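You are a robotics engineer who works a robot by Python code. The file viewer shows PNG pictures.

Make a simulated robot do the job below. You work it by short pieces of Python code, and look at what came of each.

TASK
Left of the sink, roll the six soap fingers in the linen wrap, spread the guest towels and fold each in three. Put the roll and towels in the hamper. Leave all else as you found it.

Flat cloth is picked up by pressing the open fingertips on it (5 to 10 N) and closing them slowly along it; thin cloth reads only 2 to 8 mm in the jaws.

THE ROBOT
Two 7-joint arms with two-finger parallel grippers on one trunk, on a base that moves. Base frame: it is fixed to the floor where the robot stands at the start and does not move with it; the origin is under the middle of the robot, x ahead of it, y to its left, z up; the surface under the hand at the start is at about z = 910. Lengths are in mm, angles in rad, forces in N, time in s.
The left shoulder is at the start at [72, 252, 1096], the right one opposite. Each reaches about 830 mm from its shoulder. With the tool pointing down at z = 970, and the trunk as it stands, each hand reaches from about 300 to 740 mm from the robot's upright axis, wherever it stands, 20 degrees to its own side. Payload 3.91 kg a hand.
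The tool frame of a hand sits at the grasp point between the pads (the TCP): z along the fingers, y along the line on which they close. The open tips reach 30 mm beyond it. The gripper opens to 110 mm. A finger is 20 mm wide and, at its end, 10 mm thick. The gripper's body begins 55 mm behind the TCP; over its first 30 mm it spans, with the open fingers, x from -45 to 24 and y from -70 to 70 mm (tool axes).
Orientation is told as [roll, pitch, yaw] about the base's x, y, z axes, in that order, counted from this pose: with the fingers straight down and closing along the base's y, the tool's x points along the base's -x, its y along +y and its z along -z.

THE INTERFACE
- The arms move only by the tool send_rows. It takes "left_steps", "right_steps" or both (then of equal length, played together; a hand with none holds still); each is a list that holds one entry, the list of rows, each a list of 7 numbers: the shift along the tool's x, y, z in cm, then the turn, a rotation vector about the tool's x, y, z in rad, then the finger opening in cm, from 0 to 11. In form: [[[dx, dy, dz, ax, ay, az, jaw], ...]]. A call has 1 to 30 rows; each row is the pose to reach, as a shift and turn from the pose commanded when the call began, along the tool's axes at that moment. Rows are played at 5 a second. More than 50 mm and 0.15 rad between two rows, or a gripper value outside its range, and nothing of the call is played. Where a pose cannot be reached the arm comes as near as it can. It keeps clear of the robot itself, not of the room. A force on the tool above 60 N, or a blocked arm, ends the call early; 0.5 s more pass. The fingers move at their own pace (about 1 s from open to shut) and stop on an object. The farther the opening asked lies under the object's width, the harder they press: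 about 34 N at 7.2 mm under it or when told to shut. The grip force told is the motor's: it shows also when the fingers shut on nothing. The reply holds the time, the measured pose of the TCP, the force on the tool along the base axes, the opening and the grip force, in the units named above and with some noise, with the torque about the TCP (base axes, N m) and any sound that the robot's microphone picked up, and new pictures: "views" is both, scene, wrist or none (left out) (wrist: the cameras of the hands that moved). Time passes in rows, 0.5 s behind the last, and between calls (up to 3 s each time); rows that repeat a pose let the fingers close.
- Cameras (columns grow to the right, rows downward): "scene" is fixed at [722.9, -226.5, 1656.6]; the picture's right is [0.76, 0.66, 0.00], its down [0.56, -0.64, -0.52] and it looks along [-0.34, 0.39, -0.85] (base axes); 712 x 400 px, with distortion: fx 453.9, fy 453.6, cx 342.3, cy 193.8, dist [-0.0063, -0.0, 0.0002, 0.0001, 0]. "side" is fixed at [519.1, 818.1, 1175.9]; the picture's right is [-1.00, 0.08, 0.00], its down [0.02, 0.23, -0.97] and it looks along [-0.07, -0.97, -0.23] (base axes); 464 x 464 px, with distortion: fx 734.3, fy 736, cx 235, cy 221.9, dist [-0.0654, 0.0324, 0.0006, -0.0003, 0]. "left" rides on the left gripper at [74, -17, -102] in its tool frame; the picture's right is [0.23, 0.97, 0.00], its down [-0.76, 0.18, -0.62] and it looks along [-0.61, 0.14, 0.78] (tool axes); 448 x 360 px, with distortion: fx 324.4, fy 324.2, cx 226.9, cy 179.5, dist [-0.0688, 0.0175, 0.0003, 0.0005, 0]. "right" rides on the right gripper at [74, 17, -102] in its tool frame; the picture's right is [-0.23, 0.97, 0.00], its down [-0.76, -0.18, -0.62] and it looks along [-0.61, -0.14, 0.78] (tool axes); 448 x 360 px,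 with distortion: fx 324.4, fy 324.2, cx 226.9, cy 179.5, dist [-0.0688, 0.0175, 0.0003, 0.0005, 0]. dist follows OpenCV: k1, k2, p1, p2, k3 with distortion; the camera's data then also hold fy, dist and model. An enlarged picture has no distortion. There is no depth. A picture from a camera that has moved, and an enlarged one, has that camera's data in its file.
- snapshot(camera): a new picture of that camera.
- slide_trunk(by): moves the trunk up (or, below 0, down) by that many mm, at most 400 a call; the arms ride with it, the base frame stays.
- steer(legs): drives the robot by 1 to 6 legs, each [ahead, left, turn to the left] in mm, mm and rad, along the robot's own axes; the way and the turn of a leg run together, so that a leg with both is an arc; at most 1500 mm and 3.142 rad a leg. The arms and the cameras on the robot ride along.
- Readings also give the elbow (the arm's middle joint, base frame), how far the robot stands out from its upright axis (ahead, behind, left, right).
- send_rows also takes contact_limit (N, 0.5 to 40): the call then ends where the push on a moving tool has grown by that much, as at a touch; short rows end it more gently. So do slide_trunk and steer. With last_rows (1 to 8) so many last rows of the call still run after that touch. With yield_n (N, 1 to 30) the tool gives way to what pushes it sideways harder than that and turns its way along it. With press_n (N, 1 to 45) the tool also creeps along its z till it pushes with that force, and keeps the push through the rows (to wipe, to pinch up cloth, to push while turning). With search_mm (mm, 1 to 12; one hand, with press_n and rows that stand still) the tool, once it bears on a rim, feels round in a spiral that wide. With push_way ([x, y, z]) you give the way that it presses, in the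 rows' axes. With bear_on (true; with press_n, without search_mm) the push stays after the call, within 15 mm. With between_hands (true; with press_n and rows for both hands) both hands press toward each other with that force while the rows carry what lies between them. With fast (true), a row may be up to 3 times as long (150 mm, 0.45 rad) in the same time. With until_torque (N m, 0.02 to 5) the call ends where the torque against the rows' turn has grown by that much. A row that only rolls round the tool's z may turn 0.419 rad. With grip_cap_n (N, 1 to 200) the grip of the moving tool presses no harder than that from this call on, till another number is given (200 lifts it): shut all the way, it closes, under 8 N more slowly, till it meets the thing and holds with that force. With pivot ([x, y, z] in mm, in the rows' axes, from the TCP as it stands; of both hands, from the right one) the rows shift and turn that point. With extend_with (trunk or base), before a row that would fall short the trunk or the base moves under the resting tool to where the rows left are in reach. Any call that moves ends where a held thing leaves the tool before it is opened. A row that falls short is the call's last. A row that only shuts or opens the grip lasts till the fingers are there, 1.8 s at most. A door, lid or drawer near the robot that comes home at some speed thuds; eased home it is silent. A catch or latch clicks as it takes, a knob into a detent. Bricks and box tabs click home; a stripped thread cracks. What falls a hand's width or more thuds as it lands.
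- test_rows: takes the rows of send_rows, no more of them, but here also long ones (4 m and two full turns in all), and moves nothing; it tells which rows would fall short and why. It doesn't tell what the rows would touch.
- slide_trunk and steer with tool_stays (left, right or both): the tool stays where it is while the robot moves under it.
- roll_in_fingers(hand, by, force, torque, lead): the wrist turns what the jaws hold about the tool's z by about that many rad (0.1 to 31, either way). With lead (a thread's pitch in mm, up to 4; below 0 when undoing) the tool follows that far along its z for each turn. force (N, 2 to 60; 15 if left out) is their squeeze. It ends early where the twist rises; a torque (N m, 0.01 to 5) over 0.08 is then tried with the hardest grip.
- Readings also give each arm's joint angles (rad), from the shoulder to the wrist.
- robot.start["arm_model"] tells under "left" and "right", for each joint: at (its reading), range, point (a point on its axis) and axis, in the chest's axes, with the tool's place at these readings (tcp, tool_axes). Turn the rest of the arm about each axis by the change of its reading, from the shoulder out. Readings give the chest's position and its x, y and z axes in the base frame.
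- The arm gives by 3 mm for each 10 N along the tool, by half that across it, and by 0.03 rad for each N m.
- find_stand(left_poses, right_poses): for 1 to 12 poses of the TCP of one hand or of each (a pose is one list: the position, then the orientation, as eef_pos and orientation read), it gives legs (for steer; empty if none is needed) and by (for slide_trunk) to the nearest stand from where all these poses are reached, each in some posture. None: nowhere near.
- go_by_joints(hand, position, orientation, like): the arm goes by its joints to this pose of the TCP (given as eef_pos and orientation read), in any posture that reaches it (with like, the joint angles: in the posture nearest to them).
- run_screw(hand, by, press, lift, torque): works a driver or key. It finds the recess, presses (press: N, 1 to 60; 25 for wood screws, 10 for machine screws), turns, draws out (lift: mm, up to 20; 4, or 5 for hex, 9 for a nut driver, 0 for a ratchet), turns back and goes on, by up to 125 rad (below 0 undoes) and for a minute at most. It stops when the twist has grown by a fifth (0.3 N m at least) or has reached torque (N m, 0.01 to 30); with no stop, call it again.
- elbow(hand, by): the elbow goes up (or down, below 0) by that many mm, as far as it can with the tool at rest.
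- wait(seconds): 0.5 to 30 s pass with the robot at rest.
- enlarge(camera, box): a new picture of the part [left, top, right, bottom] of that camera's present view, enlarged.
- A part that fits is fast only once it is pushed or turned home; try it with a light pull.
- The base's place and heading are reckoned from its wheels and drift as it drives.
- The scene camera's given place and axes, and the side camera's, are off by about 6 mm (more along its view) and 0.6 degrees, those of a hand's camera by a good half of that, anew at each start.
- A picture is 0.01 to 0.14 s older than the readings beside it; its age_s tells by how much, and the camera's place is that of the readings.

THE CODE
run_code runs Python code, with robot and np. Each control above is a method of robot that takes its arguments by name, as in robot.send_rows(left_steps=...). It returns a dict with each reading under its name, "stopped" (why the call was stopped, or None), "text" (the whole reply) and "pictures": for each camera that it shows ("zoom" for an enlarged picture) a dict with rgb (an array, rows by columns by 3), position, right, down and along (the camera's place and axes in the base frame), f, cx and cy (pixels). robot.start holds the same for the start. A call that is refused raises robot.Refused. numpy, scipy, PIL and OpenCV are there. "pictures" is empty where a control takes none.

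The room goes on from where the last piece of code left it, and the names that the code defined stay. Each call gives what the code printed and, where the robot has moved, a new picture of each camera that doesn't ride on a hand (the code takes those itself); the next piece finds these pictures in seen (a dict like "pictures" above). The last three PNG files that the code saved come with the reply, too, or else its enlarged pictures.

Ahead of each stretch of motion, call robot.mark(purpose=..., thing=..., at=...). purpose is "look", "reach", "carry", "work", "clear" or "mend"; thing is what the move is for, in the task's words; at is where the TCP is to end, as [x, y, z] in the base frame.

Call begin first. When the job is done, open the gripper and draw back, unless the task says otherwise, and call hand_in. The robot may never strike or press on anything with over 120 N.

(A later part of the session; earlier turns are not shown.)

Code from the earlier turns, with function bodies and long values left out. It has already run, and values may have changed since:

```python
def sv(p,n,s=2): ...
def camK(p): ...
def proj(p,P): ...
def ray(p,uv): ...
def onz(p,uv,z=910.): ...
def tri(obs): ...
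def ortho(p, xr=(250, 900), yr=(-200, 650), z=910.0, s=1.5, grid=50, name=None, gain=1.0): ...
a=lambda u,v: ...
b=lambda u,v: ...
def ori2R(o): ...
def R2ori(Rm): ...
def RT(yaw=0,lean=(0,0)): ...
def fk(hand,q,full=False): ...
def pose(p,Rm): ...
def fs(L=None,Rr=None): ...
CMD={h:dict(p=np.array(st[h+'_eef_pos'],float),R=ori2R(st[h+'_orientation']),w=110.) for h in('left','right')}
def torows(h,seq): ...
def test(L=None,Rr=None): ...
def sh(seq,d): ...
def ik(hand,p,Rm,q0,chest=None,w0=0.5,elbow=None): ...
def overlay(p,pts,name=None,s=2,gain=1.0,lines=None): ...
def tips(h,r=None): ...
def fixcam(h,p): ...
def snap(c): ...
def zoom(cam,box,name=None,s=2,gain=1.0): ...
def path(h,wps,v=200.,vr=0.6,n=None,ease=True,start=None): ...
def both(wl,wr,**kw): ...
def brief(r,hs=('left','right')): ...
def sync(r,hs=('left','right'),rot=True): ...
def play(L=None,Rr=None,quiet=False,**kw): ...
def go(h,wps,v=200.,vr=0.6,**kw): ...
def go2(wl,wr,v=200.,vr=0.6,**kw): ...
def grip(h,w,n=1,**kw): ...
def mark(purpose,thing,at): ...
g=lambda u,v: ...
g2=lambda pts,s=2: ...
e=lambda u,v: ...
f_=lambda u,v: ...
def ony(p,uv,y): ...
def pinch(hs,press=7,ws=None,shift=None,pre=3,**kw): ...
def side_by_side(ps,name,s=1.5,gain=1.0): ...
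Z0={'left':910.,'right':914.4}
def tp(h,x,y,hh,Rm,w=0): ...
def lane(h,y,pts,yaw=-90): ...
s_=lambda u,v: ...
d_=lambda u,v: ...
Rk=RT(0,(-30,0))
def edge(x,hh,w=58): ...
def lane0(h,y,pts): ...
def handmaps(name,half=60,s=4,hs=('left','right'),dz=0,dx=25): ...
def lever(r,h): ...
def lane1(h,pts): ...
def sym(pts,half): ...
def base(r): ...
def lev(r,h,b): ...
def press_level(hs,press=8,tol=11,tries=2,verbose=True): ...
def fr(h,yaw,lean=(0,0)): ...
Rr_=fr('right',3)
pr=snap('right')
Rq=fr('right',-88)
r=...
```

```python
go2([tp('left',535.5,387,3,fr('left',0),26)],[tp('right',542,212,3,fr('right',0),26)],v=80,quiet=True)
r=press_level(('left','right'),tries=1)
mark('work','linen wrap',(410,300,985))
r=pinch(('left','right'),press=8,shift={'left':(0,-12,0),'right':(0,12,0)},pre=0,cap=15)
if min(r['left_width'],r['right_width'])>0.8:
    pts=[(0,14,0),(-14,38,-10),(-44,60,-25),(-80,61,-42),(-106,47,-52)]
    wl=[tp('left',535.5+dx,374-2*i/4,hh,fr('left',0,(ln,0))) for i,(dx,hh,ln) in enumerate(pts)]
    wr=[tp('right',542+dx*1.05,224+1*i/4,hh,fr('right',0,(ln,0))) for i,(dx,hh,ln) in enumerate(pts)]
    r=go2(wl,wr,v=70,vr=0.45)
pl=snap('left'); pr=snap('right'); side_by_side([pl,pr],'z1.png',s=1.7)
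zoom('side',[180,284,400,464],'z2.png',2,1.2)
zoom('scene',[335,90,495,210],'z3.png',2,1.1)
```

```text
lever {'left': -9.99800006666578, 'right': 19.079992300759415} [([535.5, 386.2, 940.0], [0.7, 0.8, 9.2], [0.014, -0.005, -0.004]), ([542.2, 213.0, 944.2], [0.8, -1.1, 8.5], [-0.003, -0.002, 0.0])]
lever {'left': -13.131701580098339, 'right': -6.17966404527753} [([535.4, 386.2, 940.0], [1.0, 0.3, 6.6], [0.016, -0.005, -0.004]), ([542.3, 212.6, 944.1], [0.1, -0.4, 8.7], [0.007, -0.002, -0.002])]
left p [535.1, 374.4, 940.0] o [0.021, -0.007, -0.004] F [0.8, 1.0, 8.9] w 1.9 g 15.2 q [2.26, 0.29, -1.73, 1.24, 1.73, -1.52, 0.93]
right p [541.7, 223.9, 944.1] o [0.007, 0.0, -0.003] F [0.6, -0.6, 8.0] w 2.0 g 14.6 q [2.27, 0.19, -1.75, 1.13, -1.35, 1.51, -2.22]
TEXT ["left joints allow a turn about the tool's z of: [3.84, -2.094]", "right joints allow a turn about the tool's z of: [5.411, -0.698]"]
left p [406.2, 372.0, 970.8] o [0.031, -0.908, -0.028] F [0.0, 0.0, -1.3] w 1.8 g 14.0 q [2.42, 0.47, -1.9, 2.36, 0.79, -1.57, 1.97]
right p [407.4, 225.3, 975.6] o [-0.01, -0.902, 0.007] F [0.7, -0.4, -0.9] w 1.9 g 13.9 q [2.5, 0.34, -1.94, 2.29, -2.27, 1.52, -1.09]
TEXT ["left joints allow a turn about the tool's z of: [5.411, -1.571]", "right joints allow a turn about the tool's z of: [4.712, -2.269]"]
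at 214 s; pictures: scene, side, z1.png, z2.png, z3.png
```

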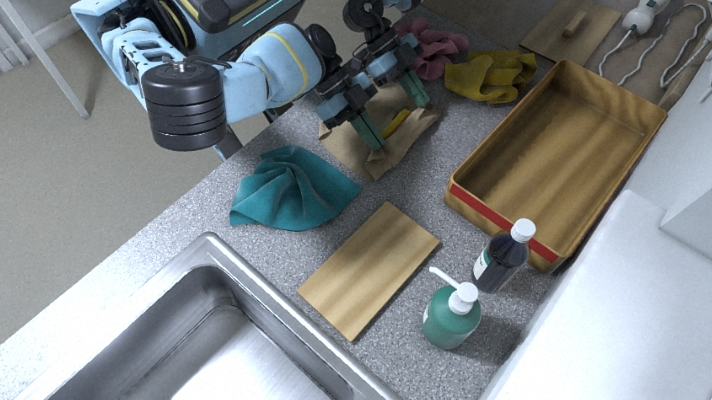

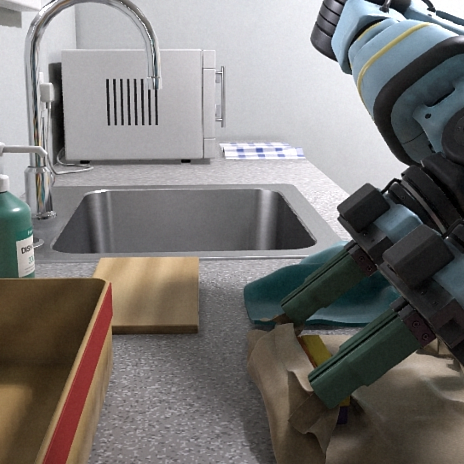

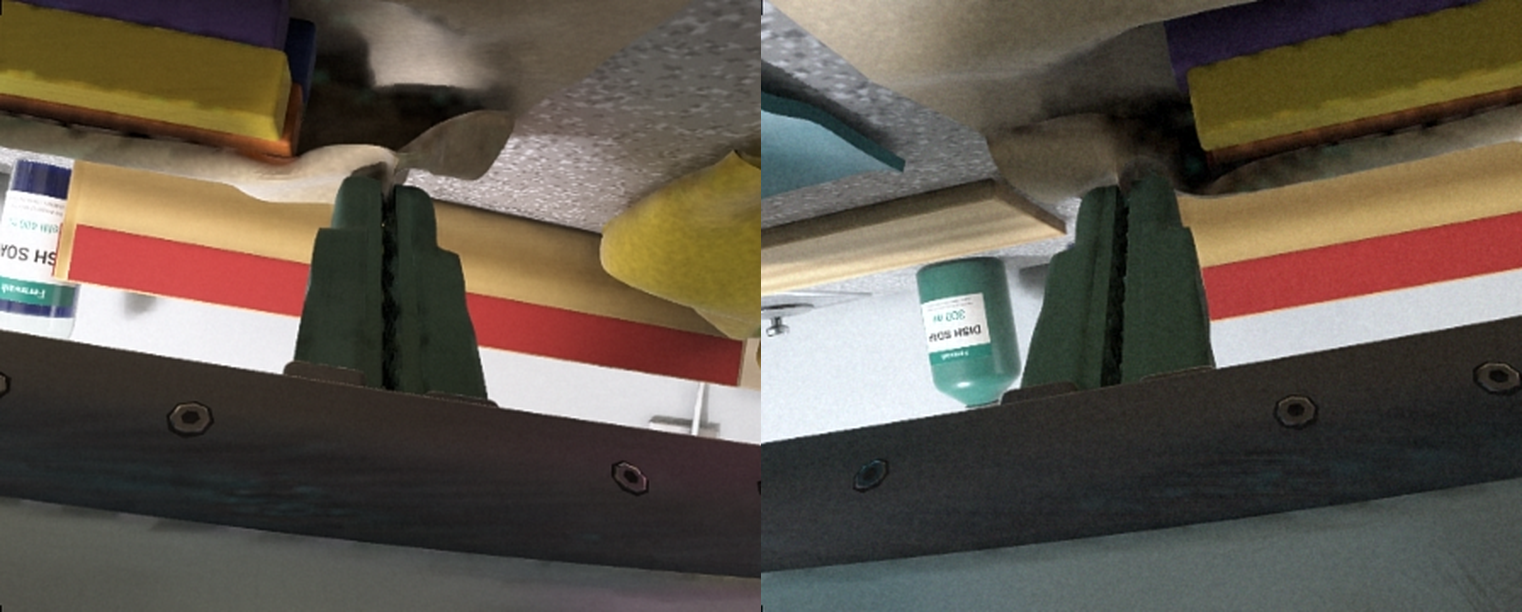

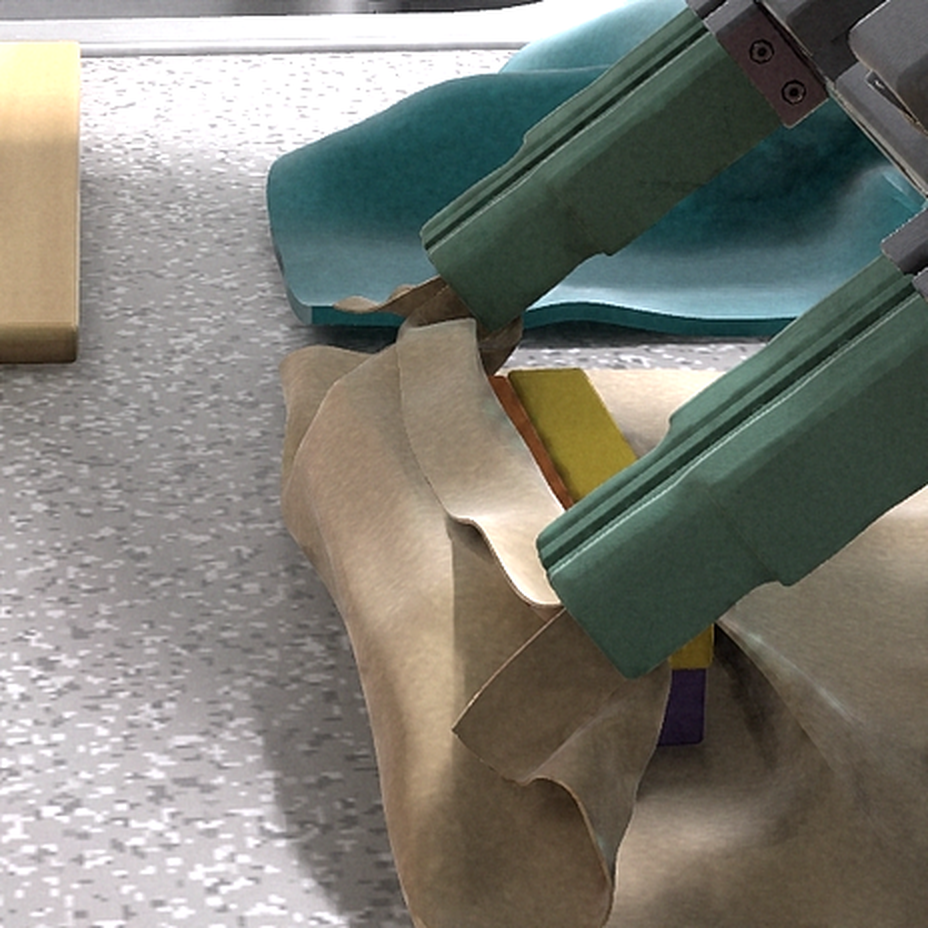

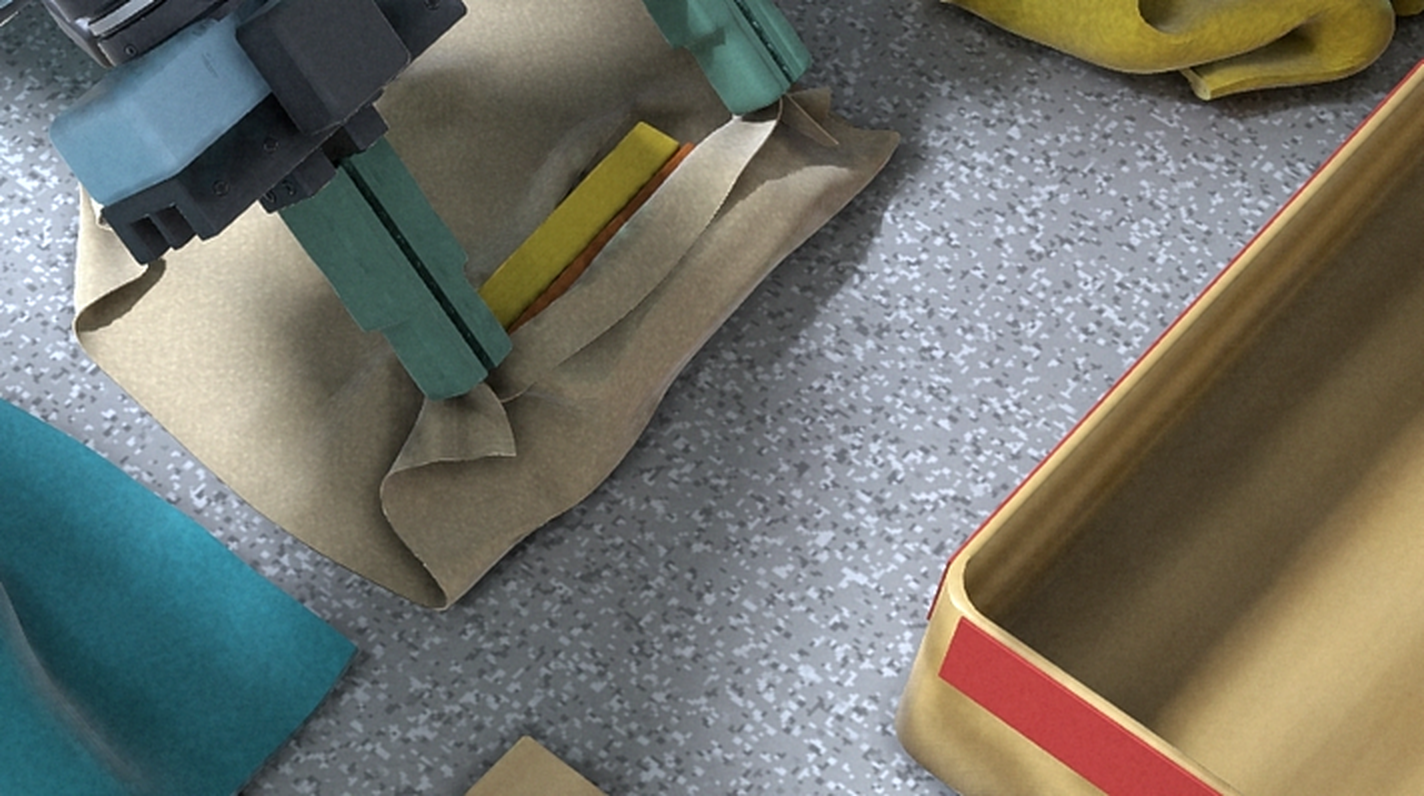

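```python
wl=[tp('left',420,374,45,fr('left',0,(-54,0))),tp('left',410,374.5,42,fr('left',0,(-55,0)))]
wr=[tp('right',422,224,45,fr('right',0,(-54,0))),tp('right',412,223.5,42,fr('right',0,(-55,0)))]
print(test(wl,wr))
r=go2(wl,wr,v=25,vr=0.3)
pl=snap('left'); pr=snap('right'); side_by_side([pl,pr],'z1.png',s=1.7)
zoom('side',[220,304,380,464],'z2.png',2,1.2)
zoom('scene',[335,90,465,195],'z3.png',2,1.1)
```

```text
every row is in reach
left p [386.3, 374.6, 964.7] o [0.033, -0.955, -0.03] F [0.2, -0.3, -0.8] w 1.8 g 14.8 q [2.42, 0.45, -1.93, 2.44, 0.73, -1.65, 2.05]
right p [387.6, 223.9, 968.9] o [-0.014, -0.956, 0.012] F [0.9, -0.3, -0.9] w 1.9 g 14.7 q [2.49, 0.3, -1.96, 2.36, -2.33, 1.6, -1.0]
TEXT ["left joints allow a turn about the tool's z of: [5.411, -1.571]", "right joints allow a turn about the tool's z of: [4.538, -2.269]"]
at 216 s; pictures: scene, side, z1.png, z2.png, z3.png
```

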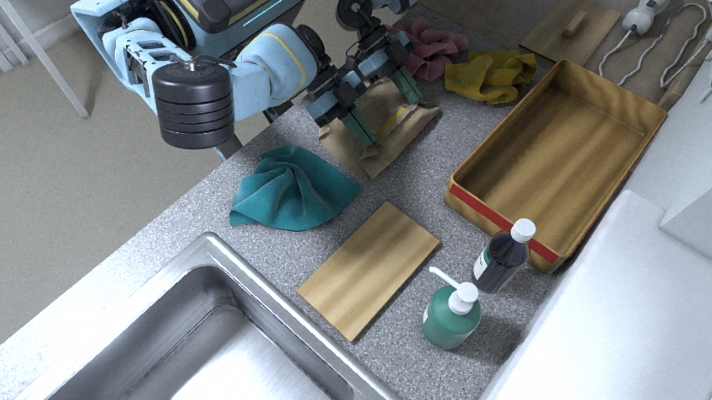

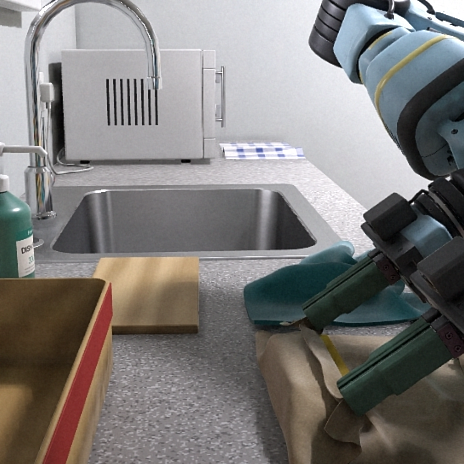

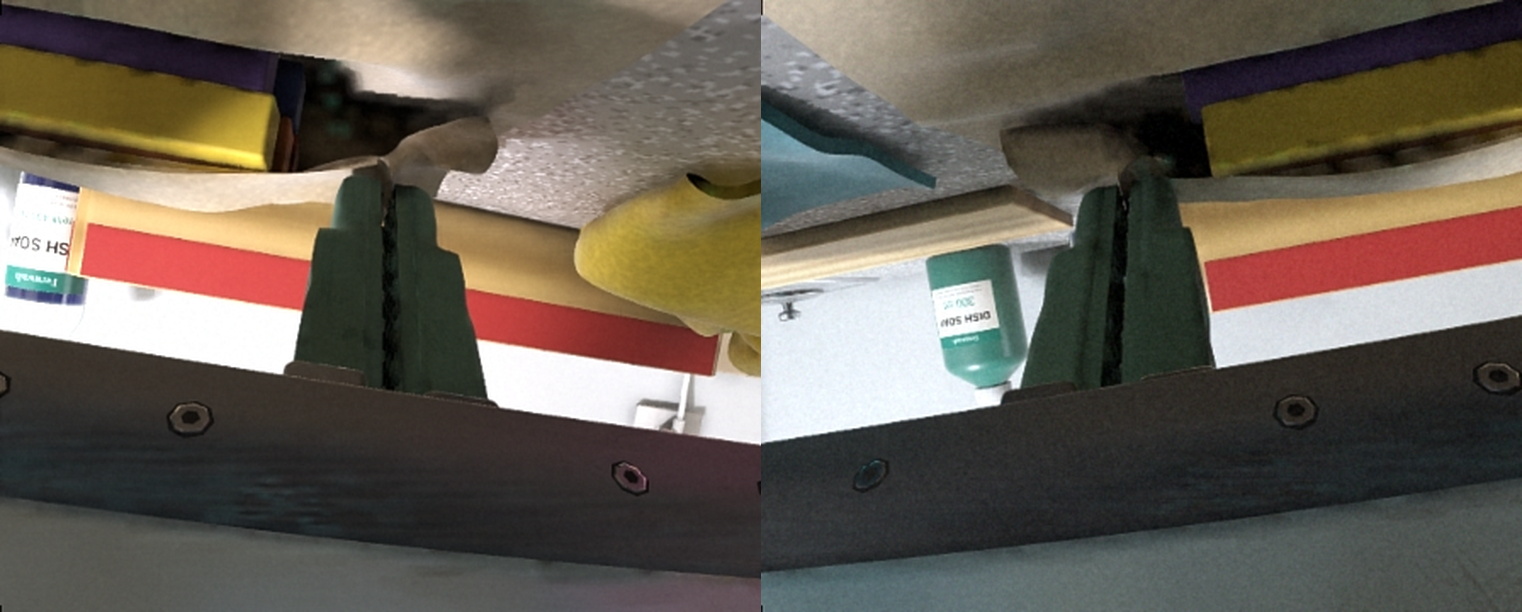

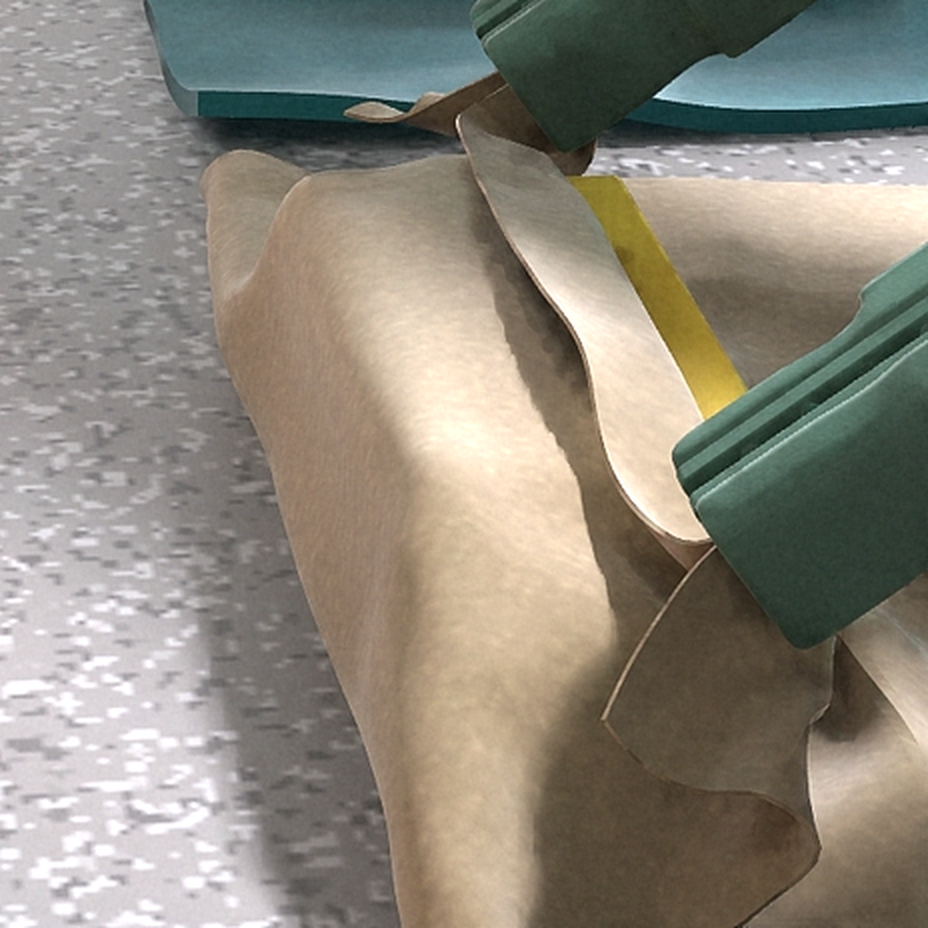

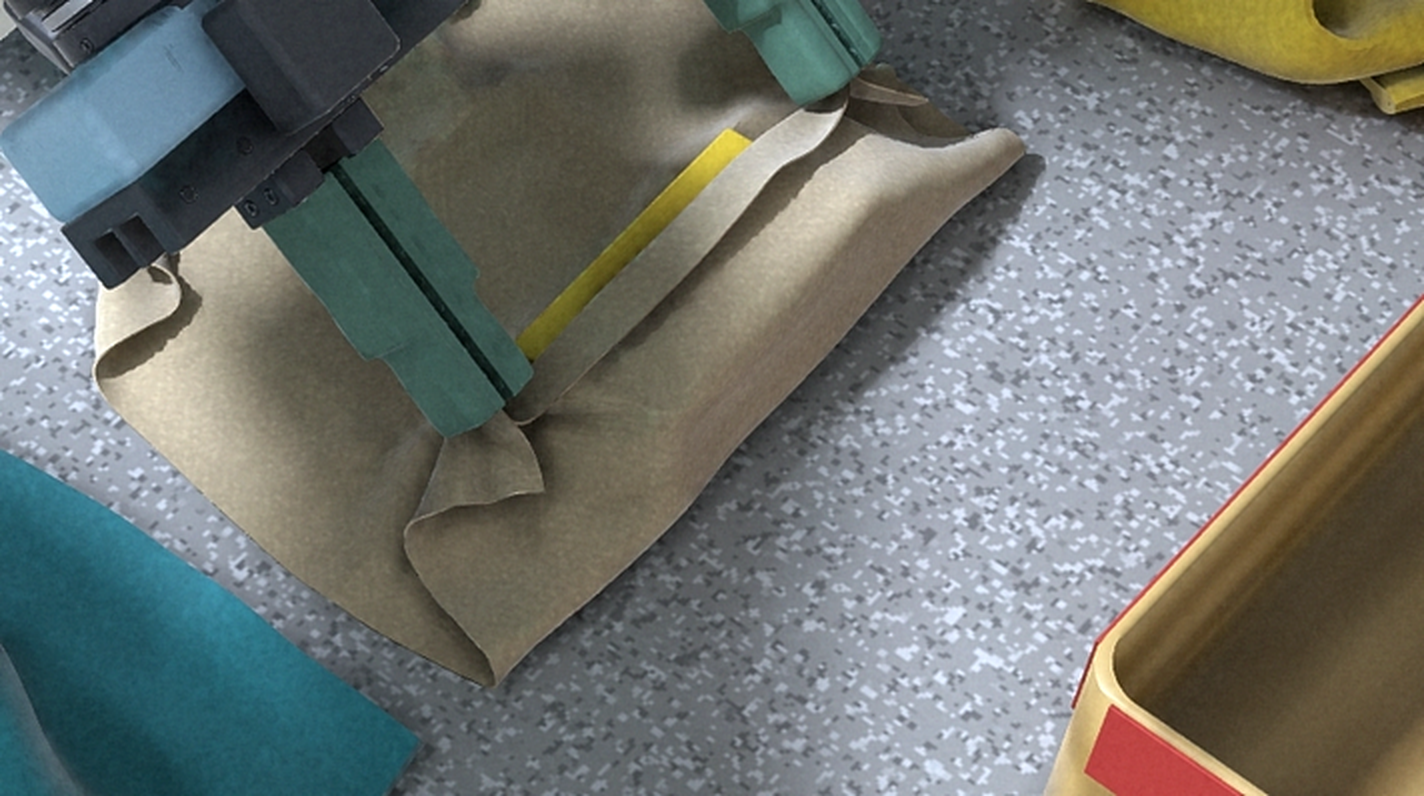

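```python
wl=[tp('left',398,376.5,38,fr('left',0,(-55,0)))]
wr=[tp('right',400,221.5,38,fr('right',0,(-55,0)))]
print(test(wl,wr))
r=go2(wl,wr,v=20,vr=0.3)
pl=snap('left'); pr=snap('right'); side_by_side([pl,pr],'z1.png',s=1.7)
zoom('side',[230,304,390,464],'z2.png',2,1.2)
zoom('scene',[335,90,465,195],'z3.png',2,1.1)
```

```text
every row is in reach
left p [374.7, 376.3, 960.5] o [0.032, -0.955, -0.028] F [0.4, -0.7, -0.8] w 1.8 g 14.5 q [2.4, 0.44, -1.94, 2.47, 0.72, -1.68, 2.08]
right p [375.3, 221.6, 965.1] o [-0.012, -0.957, 0.012] F [1.0, 0.4, -0.5] w 1.9 g 14.3 q [2.48, 0.3, -1.96, 2.4, -2.34, 1.64, -0.96]
TEXT ["left joints allow a turn about the tool's z of: [5.585, -1.396]", "right joints allow a turn about the tool's z of: [4.363, -2.443]"]
at 217 s; pictures: scene, side, z1.png, z2.png, z3.png
```

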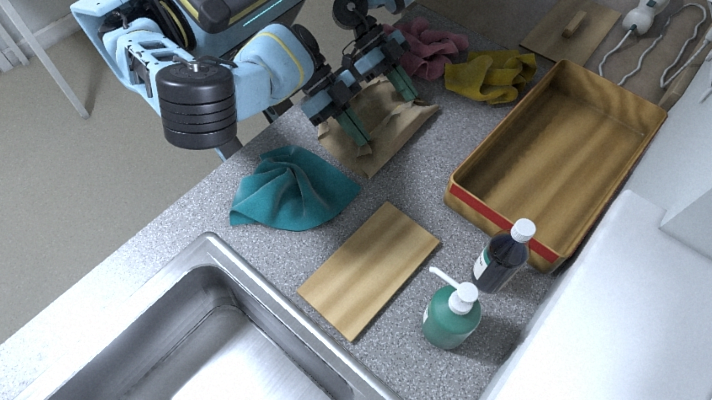

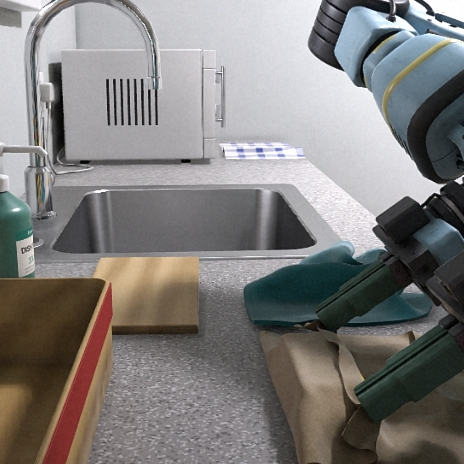

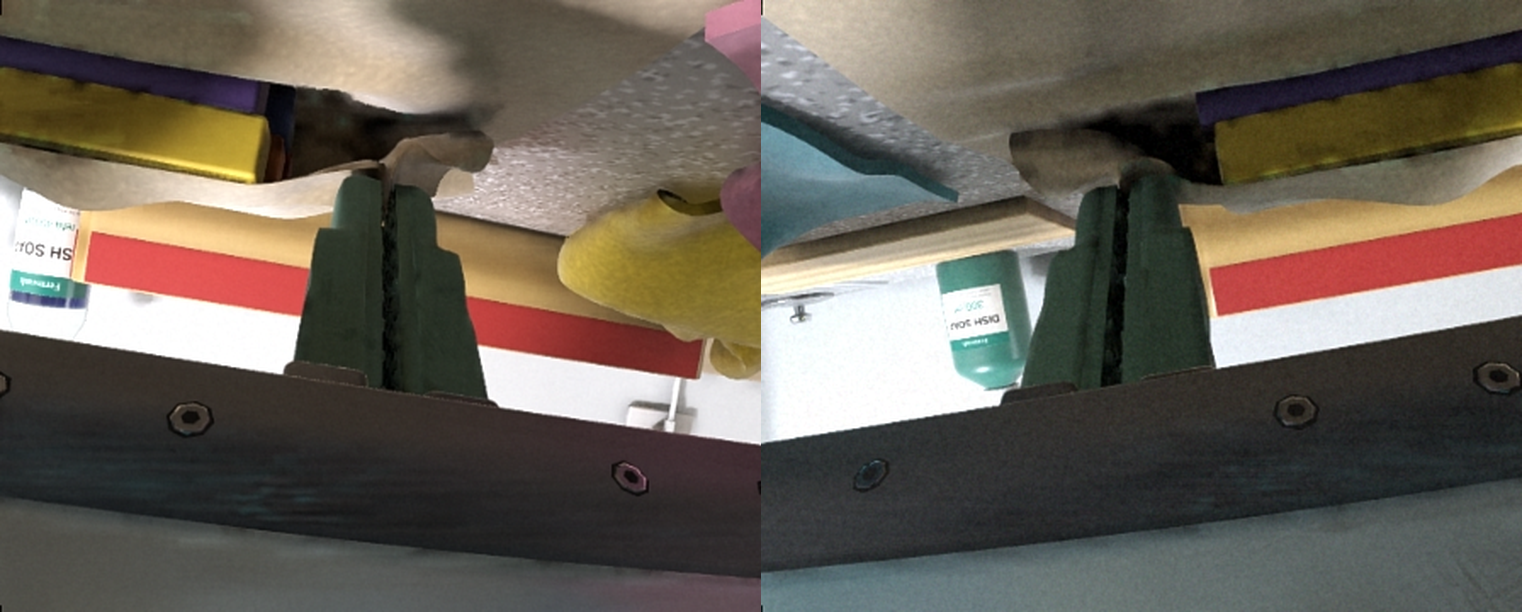

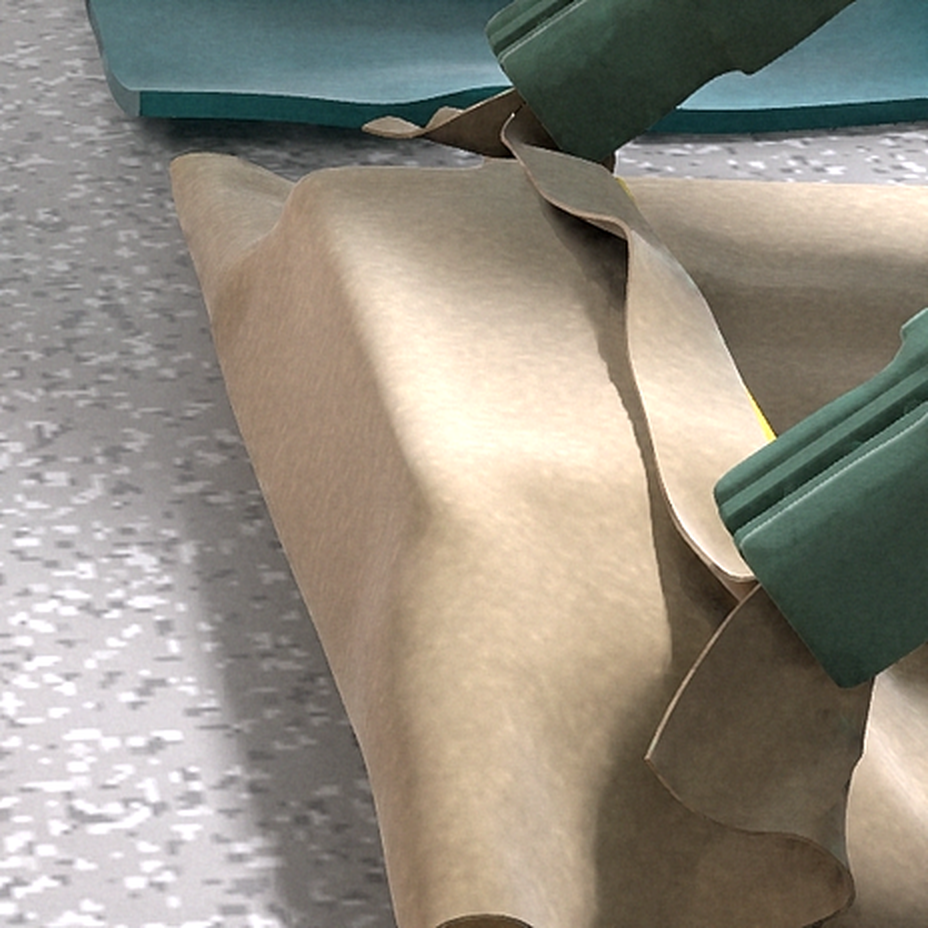

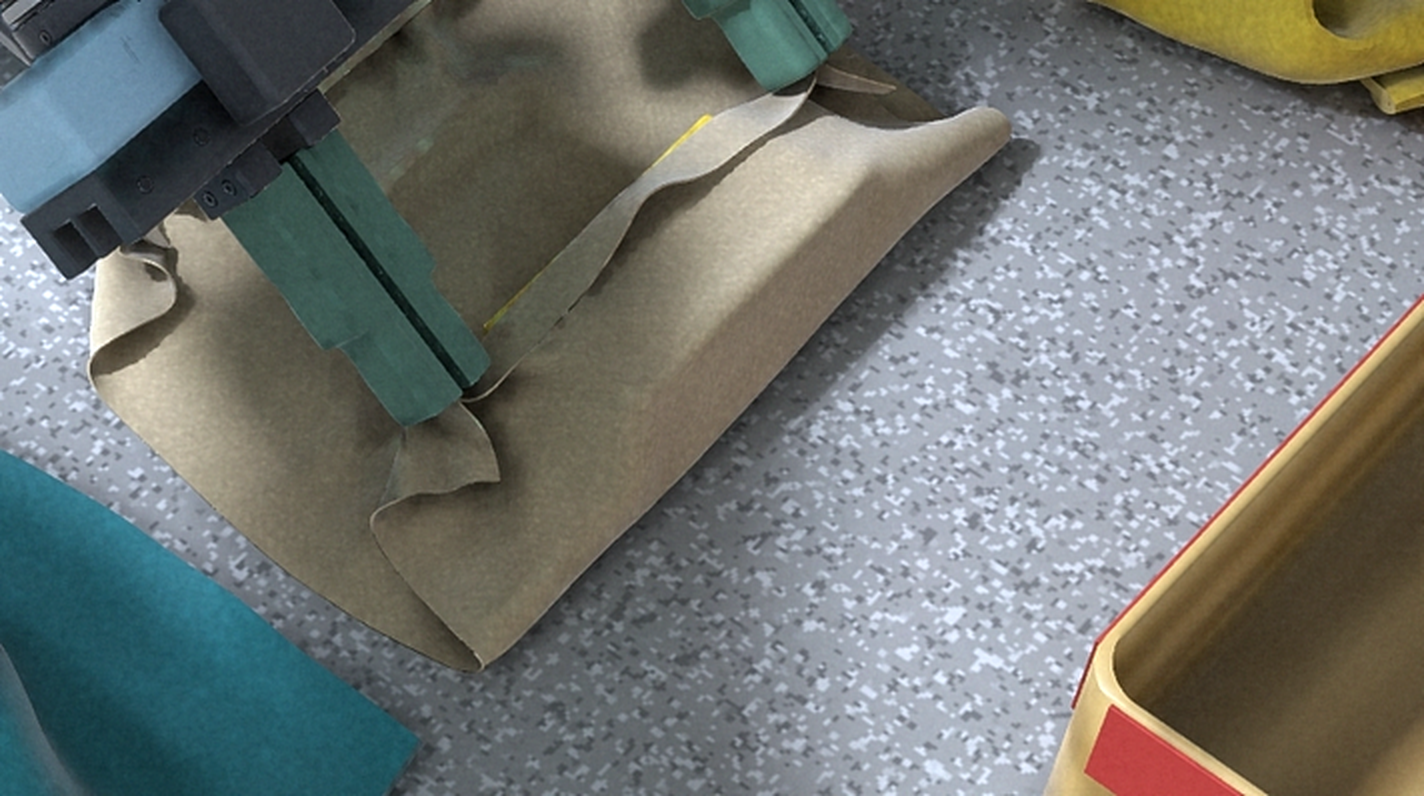

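```python
wl=[tp('left',398,379,37,fr('left',0,(-55,0)))]; wr=[tp('right',400,219,37,fr('right',0,(-55,0)))]
r=go2(wl,wr,v=15,vr=0.3)
zoom('side',[230,304,390,464],'z1.png',2,1.2)
mark('clear','linen wrap',(330,300,1020))
play([tp('left',398,380,37,fr('left',0,(-55,0)),12),tp('left',397,382,37,fr('left',0,(-55,0)),20)],[tp('right',400,218,37,fr('right',0,(-55,0)),12),tp('right',399,216,37,fr('right',0,(-55,0)),20)],quiet=True)
wl=[tp('left',378,384,48,fr('left',0,(-48,0)),24),tp('left',320,392,75,fr('left',0,(-20,0)),28),tp('left',268,395,50,fr('left',0),28)]
wr=[tp('right',380,214,48,fr('right',0,(-48,0)),24),tp('right',320,225,75,fr('right',0,(-20,0)),28),tp('right',268,240,50,fr('right',0),28)]
r=go2(wl,wr,v=100,vr=0.6)
zoom('side',[230,304,390,464],'z2.png',2,1.2)
hp=handmaps('o0.png',s=5,dx=10,dz=5)
```

```text
left p [373.4, 378.6, 959.9] o [0.03, -0.96, -0.032] F [0.3, -2.1, 0.0] w 1.9 g 14.7 q [2.4, 0.45, -1.94, 2.48, 0.7, -1.68, 2.09]
right p [375.5, 220.1, 964.2] o [-0.009, -0.958, 0.01] F [1.1, 2.1, 0.6] w 1.9 g 14.4 q [2.48, 0.3, -1.97, 2.4, -2.35, 1.63, -0.96]
TEXT ["left joints allow a turn about the tool's z of: [5.585, -1.396]", "right joints allow a turn about the tool's z of: [4.363, -2.443]"]
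left p [267.9, 394.4, 990.1] o [0.019, 0.0, -0.005] F [0.3, -0.2, -0.6] w 27.7 g 0.1 q [2.43, 0.61, -1.59, 2.32, 1.89, -1.53, 1.7]
right p [267.6, 240.5, 994.4] o [-0.005, 0.0, 0.003] F [0.4, 0.3, -0.4] w 26.9 g 0.0 q [2.45, 0.37, -1.59, 2.18, -1.24, 1.48, -1.36]
TEXT ["left joints allow a turn about the tool's z of: [4.712, -1.396]", "right joints allow a turn about the tool's z of: [4.538, -1.745]"]
at 221 s; pictures: scene, side, z1.png, z2.png, o0.png
```

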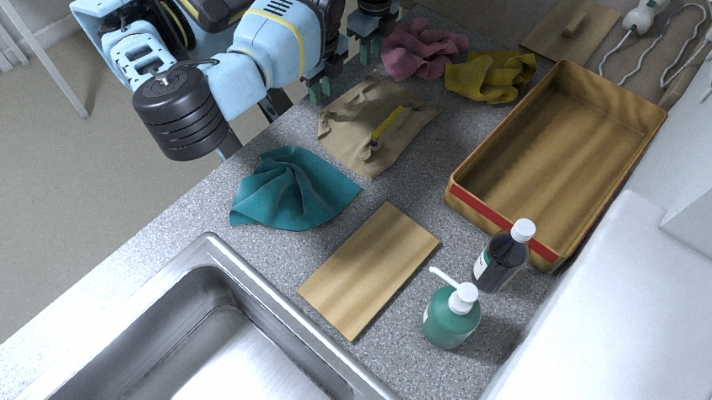

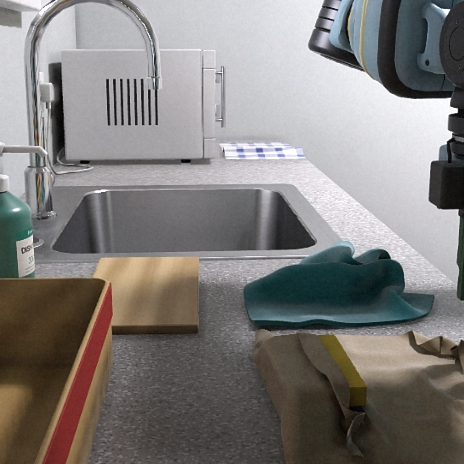

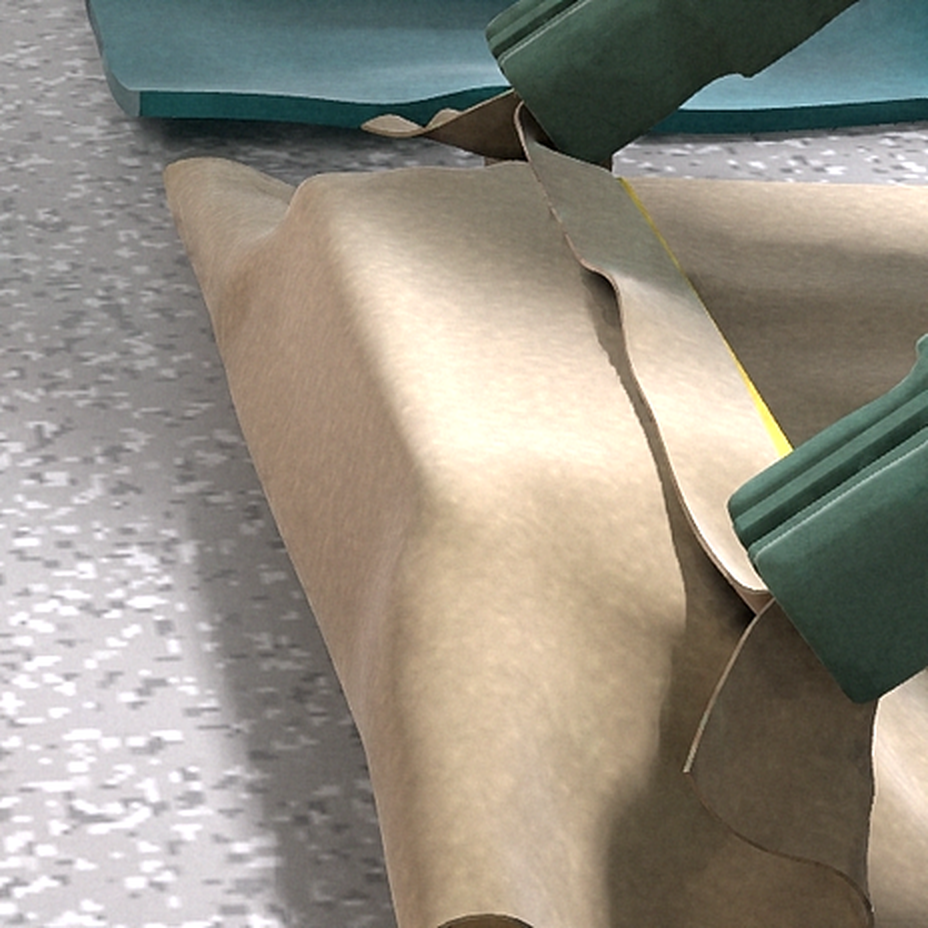

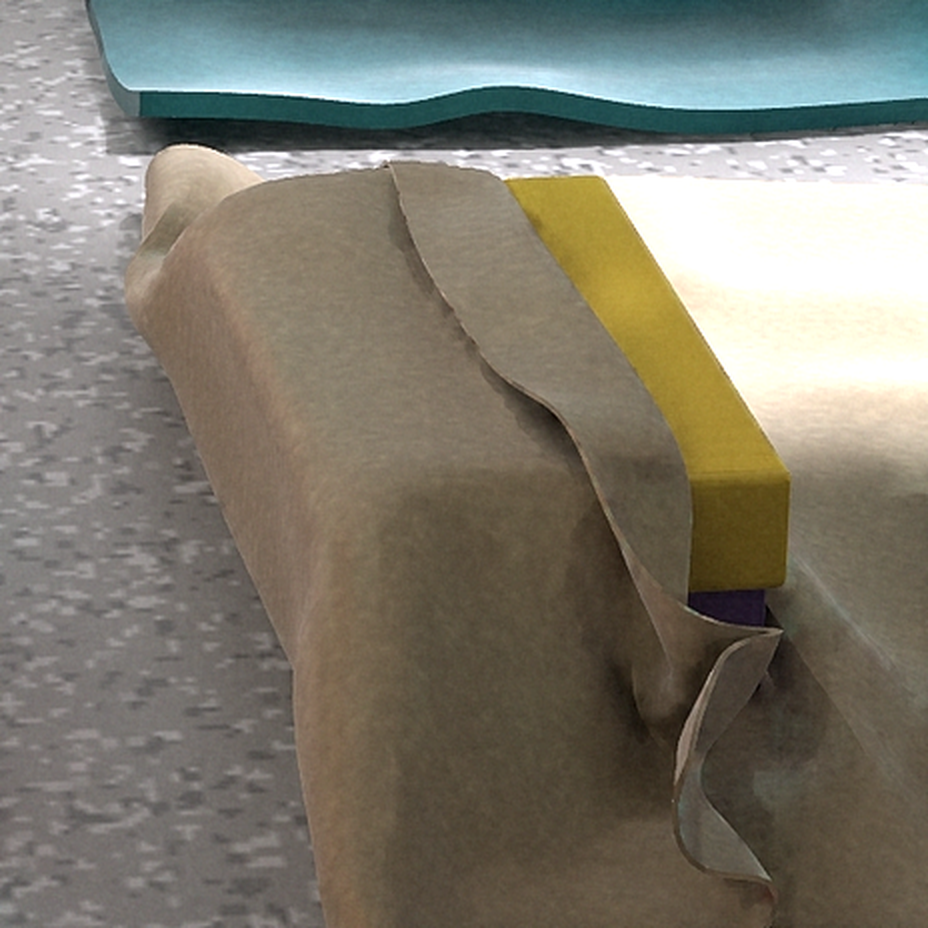

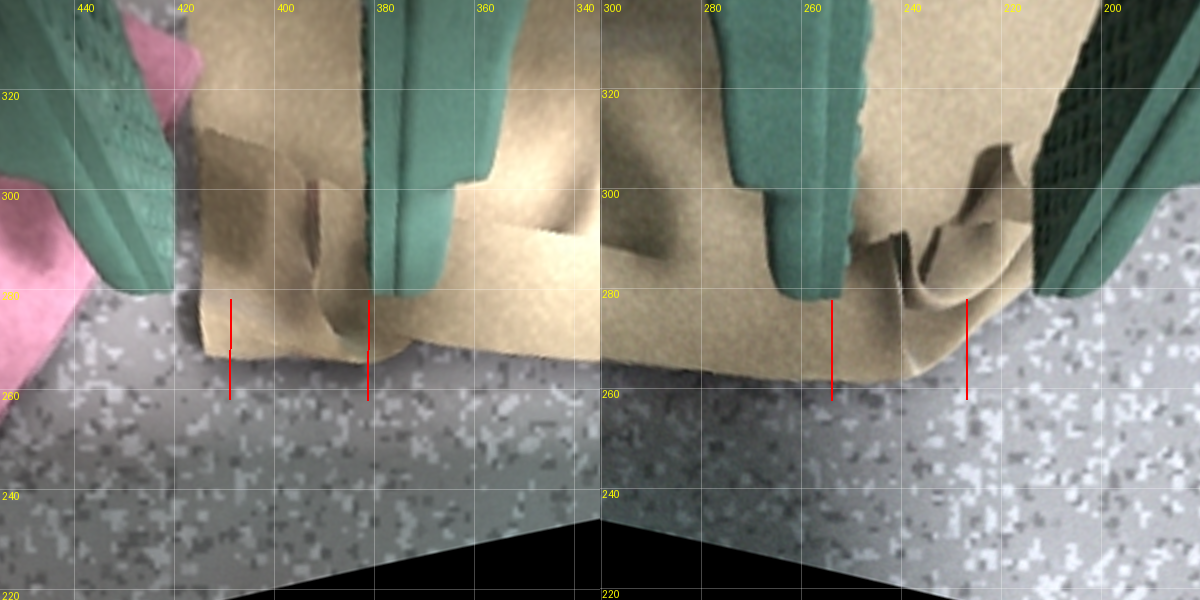

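```python
Zd=zoom('side',[230,304,390,464]); d_=lambda u,v:(Zd,((u+.5)/2-.5,(v+.5)/2-.5))
print('free edge',onz(Zd,[d_(*q)[1] for q in [(390,165),(440,295),(500,375),(580,450)]],946)); print('yellow near top',onz(Zd,[d_(*q)[1] for q in [(603,177),(788,473)]],943))
mark('reach','linen wrap',edge(425,36)[0])
wr=[tp('right',340,270,75,RT(0,(-18,0)),45),edge(425,48)]
print(test(Rr=wr+[edge(425,33),edge(385,34)]))
r=go('right',wr,v=140)
pr=snap('right'); overlay(pr,None,'z1.png',s=2)
ortho(pr,xr=(360,480),yr=(220,380),s=5,z=948,grid=10,name='o1.png')
```

```text
free edge [[423.41 248.12 946.  ]
 [424.09 294.87 946.  ]
 [420.71 320.62 946.  ]
 [414.87 343.03 946.  ]]
yellow near top [[391.84 247.67 943.  ]
 [389.13 345.15 943.  ]]
every row is in reach
right p [417.6, 297.6, 993.6] o [-0.004, -0.524, 0.004] F [0.4, 0.1, -0.7] w 56.3 g 0.0 q [2.48, 0.19, -1.75, 1.9, -1.77, 1.42, -1.41]
TEXT ["right joints allow a turn about the tool's z of: [4.538, -1.571]"]
at 224 s; pictures: scene, side, z1.png, o1.png
```

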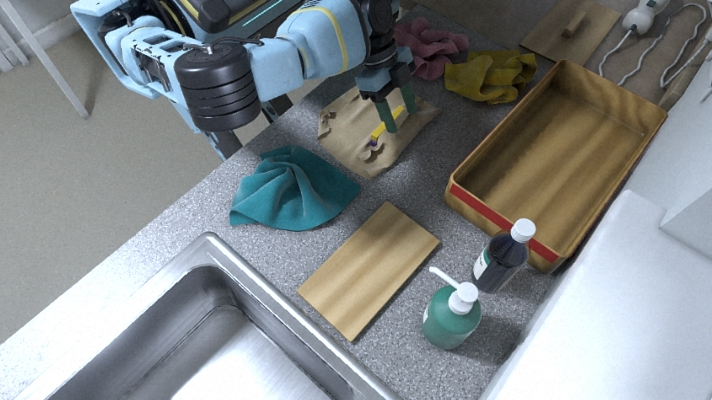

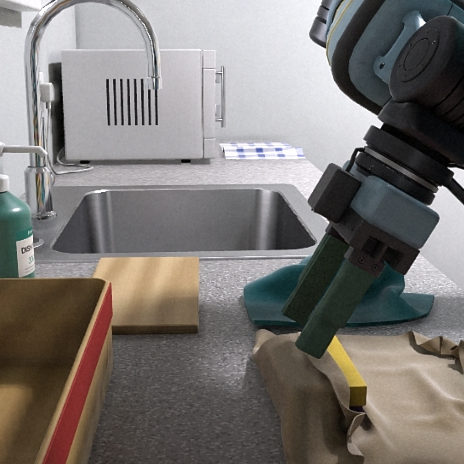

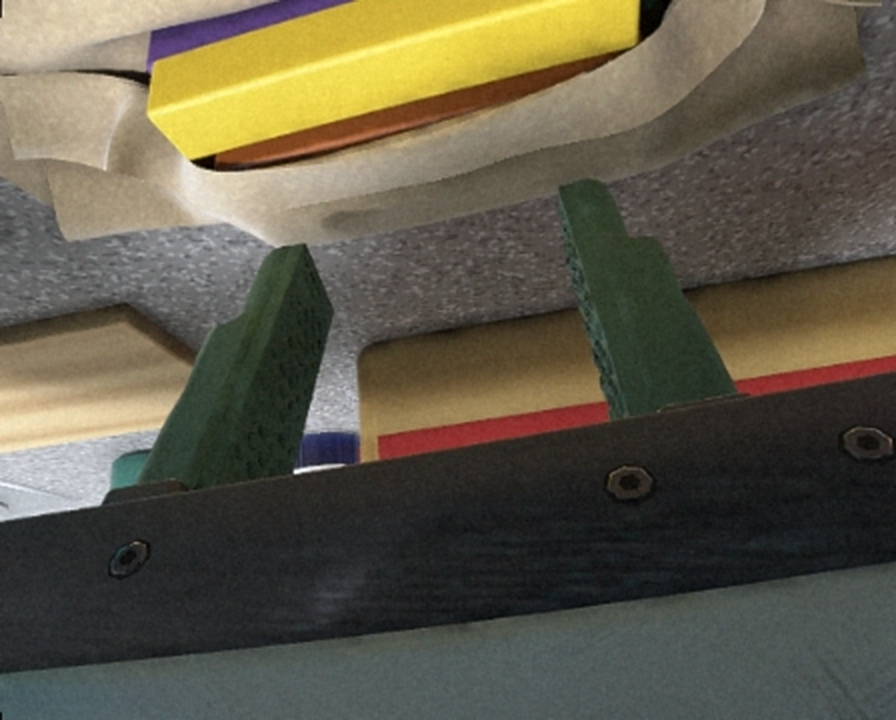

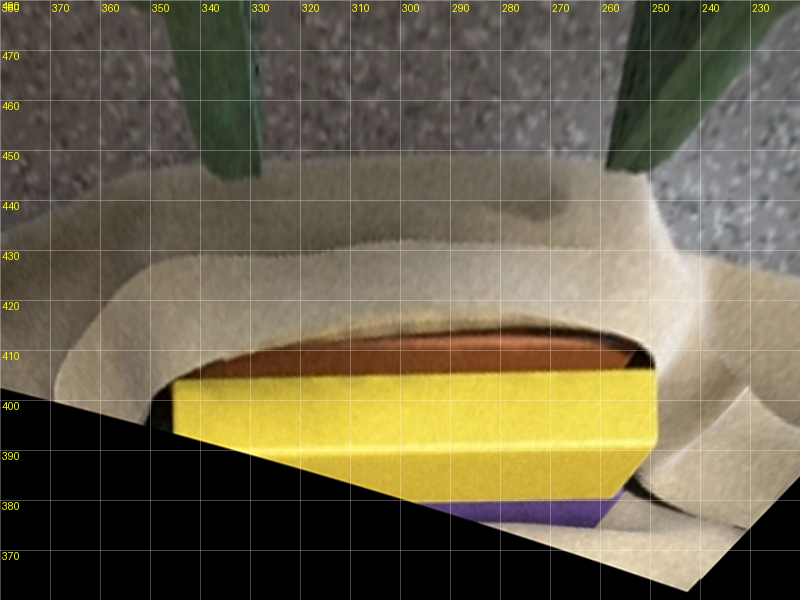

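```python
go('right',[edge(421.5,40)],v=60,quiet=True)
r=go('right',[edge(421.5,30)],v=10,contact_limit=1.5,quiet=True)
p0=np.array(r['right_eef_pos']); print(r['stopped'],'edge h',(p0+Rk@np.array([10,0,30.]))-[0,0,Z0['right']])
mark('work','linen wrap',p0+[-45,0,0])
r=go('right',[(p0+[-22,0,0.0],Rk,58)],v=25)
pr=snap('right'); overlay(pr,None,'z1.png',s=2)
zoom('side',[230,304,390,464],'z2.png',2,1.2)
```

```text
stopped in row 6 (right hand): the force on the tool changed by as much as was asked; the commanded pose now lies on the row's line, as far along as the tool got edge h [421.44 297.4   33.82]
right p [392.6, 297.7, 979.4] o [-0.003, -0.525, 0.004] F [0.8, -0.1, -0.7] w 56.3 g 0.1 q [2.49, 0.18, -1.77, 1.99, -1.79, 1.42, -1.31]
TEXT ["right joints allow a turn about the tool's z of: [4.538, -1.745]"]
at 228 s; pictures: scene, side, z1.png, z2.png
```

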